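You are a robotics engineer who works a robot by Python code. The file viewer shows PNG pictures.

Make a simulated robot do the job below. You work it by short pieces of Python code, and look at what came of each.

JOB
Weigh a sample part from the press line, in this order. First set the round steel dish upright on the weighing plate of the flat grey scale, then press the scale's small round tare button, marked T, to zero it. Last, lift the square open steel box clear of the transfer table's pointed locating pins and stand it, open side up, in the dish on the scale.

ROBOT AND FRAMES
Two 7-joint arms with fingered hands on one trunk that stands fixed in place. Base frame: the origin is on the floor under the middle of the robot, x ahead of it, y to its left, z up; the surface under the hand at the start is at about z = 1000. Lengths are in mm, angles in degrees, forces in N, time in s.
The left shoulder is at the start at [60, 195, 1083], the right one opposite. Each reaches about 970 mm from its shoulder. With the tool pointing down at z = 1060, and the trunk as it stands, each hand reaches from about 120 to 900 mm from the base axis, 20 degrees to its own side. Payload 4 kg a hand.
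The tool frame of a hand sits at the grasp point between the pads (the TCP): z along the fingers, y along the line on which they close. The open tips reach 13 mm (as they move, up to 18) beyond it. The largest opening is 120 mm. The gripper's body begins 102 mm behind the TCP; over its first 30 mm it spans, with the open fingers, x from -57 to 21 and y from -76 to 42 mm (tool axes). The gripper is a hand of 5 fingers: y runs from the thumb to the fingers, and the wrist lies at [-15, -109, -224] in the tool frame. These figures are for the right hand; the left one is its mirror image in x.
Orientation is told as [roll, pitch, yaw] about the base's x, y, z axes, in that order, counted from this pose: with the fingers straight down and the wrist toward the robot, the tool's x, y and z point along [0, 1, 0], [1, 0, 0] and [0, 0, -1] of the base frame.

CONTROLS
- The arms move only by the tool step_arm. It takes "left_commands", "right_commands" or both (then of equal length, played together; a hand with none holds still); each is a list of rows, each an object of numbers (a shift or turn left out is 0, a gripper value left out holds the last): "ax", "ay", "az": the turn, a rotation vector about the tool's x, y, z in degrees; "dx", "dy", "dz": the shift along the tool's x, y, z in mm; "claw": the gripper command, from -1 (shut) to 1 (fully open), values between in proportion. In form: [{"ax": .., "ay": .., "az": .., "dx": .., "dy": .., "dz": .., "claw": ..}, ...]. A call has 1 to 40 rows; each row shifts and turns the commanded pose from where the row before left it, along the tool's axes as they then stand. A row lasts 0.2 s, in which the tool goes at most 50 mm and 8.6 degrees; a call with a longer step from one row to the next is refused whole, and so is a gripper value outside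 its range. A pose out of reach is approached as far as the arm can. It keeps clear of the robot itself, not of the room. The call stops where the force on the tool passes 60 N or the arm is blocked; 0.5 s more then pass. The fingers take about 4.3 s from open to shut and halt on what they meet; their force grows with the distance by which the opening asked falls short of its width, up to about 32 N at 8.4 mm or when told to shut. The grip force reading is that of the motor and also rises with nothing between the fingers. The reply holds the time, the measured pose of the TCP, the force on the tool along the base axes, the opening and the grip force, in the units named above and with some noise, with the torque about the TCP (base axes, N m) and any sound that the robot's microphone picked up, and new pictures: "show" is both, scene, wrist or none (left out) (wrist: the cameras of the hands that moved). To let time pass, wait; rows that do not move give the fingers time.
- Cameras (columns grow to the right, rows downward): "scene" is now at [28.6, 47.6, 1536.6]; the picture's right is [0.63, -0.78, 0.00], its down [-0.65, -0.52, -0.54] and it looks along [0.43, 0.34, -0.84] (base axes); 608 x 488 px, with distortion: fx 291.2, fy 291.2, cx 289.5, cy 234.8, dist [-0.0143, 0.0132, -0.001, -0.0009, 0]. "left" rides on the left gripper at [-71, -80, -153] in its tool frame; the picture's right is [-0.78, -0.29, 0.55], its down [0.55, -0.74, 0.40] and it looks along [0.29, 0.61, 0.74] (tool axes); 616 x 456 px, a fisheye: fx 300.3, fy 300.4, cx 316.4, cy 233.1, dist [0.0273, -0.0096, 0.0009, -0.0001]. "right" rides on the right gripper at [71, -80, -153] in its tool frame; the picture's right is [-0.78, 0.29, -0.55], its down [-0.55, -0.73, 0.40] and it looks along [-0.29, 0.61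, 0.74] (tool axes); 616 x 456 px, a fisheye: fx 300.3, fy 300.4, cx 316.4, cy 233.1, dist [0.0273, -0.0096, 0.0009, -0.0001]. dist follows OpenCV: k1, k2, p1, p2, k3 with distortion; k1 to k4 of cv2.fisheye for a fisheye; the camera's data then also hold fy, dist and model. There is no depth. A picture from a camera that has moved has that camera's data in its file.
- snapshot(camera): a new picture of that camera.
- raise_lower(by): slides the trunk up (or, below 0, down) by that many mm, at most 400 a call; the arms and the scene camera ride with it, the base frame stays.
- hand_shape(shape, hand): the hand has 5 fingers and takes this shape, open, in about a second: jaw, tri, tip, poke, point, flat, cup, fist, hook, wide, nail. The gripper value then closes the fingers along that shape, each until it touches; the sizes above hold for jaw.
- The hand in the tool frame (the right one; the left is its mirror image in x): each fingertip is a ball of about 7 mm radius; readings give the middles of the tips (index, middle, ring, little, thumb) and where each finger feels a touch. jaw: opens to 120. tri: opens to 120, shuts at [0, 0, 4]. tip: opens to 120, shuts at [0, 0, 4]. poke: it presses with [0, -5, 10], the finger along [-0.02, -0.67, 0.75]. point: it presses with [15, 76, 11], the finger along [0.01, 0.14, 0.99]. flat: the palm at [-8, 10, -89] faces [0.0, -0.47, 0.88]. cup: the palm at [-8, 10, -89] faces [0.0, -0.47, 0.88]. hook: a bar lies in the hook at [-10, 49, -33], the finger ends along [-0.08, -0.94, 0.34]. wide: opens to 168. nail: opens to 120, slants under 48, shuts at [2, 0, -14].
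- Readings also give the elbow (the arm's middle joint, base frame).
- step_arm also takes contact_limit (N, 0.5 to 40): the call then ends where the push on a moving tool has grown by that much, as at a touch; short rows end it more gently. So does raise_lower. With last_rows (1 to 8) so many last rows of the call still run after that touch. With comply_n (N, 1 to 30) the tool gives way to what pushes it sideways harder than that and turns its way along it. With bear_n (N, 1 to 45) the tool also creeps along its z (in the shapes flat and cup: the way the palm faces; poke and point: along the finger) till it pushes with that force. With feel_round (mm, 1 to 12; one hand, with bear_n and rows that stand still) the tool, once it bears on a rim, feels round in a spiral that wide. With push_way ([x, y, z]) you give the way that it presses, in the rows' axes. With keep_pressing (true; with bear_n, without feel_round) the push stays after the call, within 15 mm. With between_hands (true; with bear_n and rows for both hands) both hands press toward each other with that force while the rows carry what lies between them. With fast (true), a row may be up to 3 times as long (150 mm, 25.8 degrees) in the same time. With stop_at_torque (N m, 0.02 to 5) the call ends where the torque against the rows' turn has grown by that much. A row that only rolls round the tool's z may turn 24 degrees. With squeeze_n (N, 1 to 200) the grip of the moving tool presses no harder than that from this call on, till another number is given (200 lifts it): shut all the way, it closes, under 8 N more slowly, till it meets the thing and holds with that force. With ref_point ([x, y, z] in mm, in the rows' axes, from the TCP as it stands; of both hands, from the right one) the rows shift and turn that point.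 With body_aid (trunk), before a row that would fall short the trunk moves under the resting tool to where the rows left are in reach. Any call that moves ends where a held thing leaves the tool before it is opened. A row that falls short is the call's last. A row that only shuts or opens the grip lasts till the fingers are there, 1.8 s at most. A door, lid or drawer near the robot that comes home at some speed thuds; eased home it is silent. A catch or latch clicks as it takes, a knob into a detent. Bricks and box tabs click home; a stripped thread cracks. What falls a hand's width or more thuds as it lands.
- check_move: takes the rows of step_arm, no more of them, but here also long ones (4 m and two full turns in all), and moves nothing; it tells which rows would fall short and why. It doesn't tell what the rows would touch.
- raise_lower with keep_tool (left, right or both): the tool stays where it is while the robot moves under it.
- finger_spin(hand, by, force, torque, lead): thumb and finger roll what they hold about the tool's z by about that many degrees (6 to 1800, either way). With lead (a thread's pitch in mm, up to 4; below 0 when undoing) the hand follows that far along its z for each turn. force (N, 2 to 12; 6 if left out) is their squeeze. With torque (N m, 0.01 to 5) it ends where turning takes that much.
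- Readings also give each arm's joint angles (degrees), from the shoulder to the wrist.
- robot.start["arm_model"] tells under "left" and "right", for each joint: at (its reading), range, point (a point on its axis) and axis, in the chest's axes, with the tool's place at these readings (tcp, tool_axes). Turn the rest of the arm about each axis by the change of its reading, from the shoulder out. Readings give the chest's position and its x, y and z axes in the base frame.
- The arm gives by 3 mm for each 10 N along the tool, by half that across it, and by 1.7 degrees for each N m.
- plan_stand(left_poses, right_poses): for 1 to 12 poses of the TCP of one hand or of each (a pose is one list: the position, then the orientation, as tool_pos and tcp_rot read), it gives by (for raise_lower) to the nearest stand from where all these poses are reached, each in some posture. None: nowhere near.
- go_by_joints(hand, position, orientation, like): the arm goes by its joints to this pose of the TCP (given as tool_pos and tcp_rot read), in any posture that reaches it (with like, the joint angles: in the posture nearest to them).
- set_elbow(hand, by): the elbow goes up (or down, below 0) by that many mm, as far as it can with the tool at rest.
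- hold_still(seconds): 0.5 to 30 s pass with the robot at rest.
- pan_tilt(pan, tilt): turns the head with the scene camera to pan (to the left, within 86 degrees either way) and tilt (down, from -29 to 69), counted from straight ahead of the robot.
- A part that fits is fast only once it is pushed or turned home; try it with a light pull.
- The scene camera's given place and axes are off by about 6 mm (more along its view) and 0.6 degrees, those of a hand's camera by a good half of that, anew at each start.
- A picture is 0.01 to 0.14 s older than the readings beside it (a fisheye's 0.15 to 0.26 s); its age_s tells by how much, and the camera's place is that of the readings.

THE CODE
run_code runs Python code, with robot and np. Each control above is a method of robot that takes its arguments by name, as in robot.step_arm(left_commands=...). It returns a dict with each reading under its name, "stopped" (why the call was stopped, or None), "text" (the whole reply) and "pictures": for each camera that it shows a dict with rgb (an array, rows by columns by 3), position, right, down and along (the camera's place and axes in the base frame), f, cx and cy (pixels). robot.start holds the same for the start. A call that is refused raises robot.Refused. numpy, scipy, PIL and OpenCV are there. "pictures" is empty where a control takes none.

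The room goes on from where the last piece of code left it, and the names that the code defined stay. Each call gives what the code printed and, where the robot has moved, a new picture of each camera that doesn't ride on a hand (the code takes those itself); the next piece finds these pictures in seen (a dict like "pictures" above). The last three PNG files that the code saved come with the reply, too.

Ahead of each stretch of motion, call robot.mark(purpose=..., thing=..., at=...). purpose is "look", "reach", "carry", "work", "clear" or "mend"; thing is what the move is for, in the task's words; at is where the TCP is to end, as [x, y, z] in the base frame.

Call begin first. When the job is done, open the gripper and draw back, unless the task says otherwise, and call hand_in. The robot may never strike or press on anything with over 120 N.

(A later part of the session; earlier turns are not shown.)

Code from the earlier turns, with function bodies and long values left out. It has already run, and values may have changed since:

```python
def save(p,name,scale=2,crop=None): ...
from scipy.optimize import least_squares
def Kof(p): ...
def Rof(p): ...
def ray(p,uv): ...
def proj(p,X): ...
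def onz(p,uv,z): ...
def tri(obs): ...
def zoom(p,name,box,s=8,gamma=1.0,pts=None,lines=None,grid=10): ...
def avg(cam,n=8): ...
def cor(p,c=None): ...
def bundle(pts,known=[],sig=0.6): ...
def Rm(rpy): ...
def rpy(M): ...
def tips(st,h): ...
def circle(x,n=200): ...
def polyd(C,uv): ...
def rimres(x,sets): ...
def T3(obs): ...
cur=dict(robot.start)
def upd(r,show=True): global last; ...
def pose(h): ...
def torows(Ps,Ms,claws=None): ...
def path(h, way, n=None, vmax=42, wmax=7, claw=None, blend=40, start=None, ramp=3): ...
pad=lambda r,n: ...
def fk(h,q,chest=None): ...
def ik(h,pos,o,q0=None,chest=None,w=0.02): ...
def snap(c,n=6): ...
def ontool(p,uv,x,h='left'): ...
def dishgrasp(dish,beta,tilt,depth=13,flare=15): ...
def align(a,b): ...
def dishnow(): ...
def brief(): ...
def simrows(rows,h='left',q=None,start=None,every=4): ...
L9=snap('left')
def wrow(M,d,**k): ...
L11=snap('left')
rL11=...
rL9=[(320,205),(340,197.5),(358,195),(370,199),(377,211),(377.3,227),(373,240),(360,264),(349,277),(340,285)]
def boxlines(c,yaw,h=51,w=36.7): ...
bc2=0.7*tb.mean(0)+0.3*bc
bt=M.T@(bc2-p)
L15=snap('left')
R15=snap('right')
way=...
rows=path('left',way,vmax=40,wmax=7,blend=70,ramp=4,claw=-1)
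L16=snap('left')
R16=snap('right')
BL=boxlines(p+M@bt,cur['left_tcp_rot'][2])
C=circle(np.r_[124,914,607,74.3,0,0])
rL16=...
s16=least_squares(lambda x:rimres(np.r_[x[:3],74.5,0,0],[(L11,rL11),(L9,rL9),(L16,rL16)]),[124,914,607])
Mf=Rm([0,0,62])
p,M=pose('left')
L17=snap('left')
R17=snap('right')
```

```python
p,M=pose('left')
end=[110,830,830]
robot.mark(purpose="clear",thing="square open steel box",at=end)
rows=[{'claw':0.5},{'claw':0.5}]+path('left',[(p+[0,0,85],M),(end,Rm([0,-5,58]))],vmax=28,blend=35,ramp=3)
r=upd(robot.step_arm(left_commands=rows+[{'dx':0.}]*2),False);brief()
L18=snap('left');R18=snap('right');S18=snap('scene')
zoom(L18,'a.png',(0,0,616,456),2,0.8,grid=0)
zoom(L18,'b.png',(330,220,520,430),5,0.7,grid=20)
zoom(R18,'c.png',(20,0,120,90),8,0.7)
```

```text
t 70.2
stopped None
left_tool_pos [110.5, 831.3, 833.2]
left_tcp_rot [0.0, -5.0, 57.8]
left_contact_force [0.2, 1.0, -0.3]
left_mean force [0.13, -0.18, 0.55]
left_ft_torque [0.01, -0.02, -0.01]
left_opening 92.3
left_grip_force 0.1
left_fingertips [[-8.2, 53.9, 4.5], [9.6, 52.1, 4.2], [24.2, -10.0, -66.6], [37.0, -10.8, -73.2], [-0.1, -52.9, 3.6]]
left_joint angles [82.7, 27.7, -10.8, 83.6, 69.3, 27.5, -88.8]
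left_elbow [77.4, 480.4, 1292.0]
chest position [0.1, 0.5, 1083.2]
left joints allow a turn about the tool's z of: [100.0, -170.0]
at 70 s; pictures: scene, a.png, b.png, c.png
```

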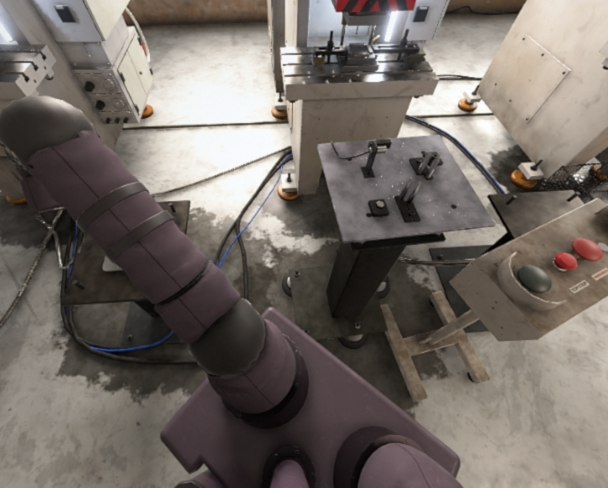

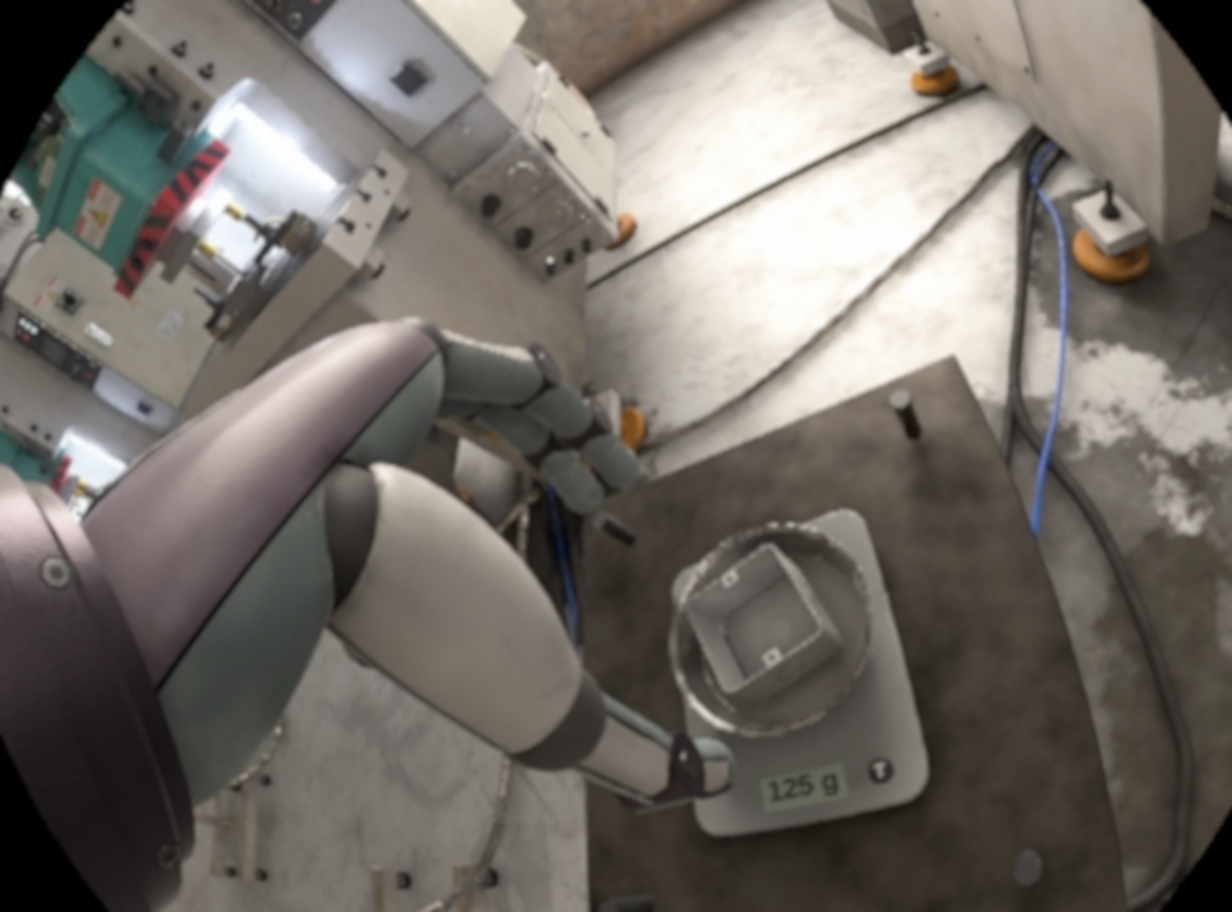

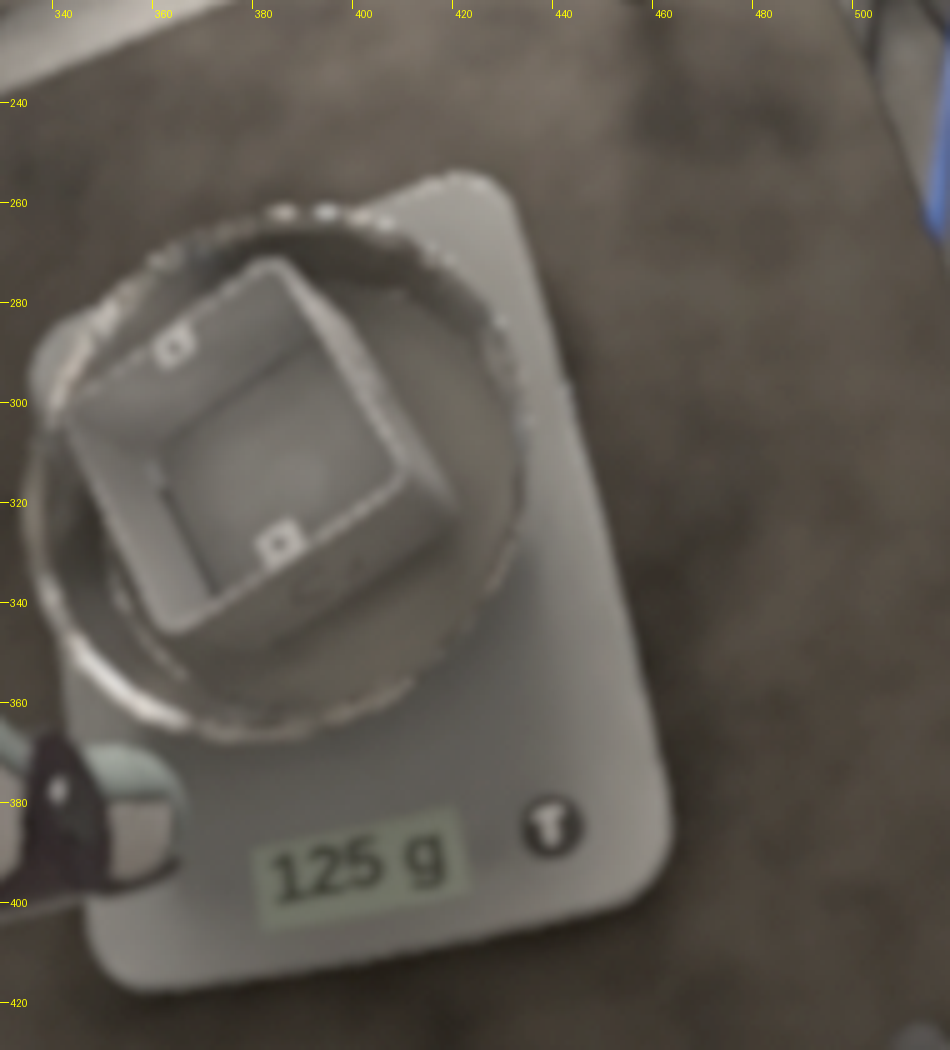

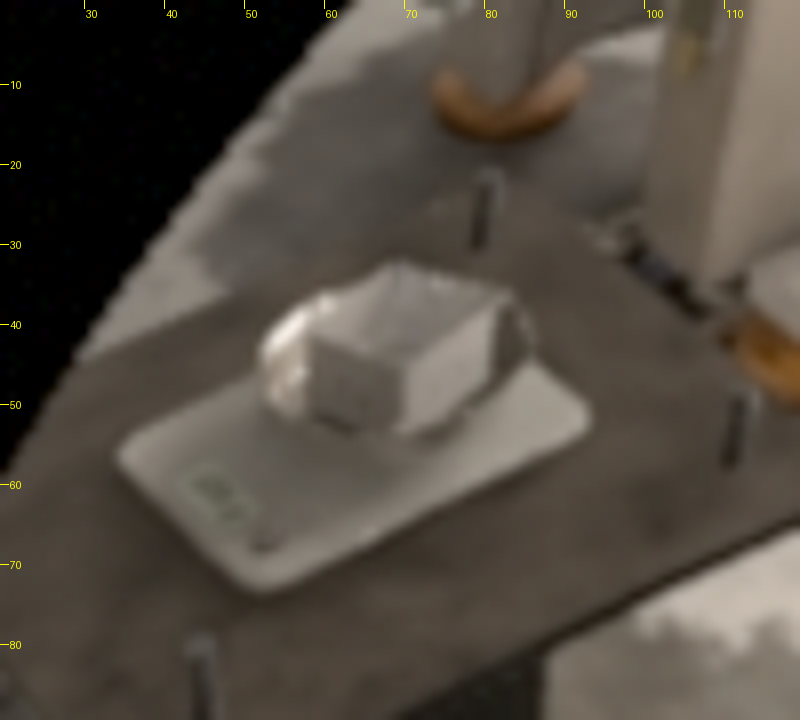

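Request:
hand_in()

```text
Handed in.
```

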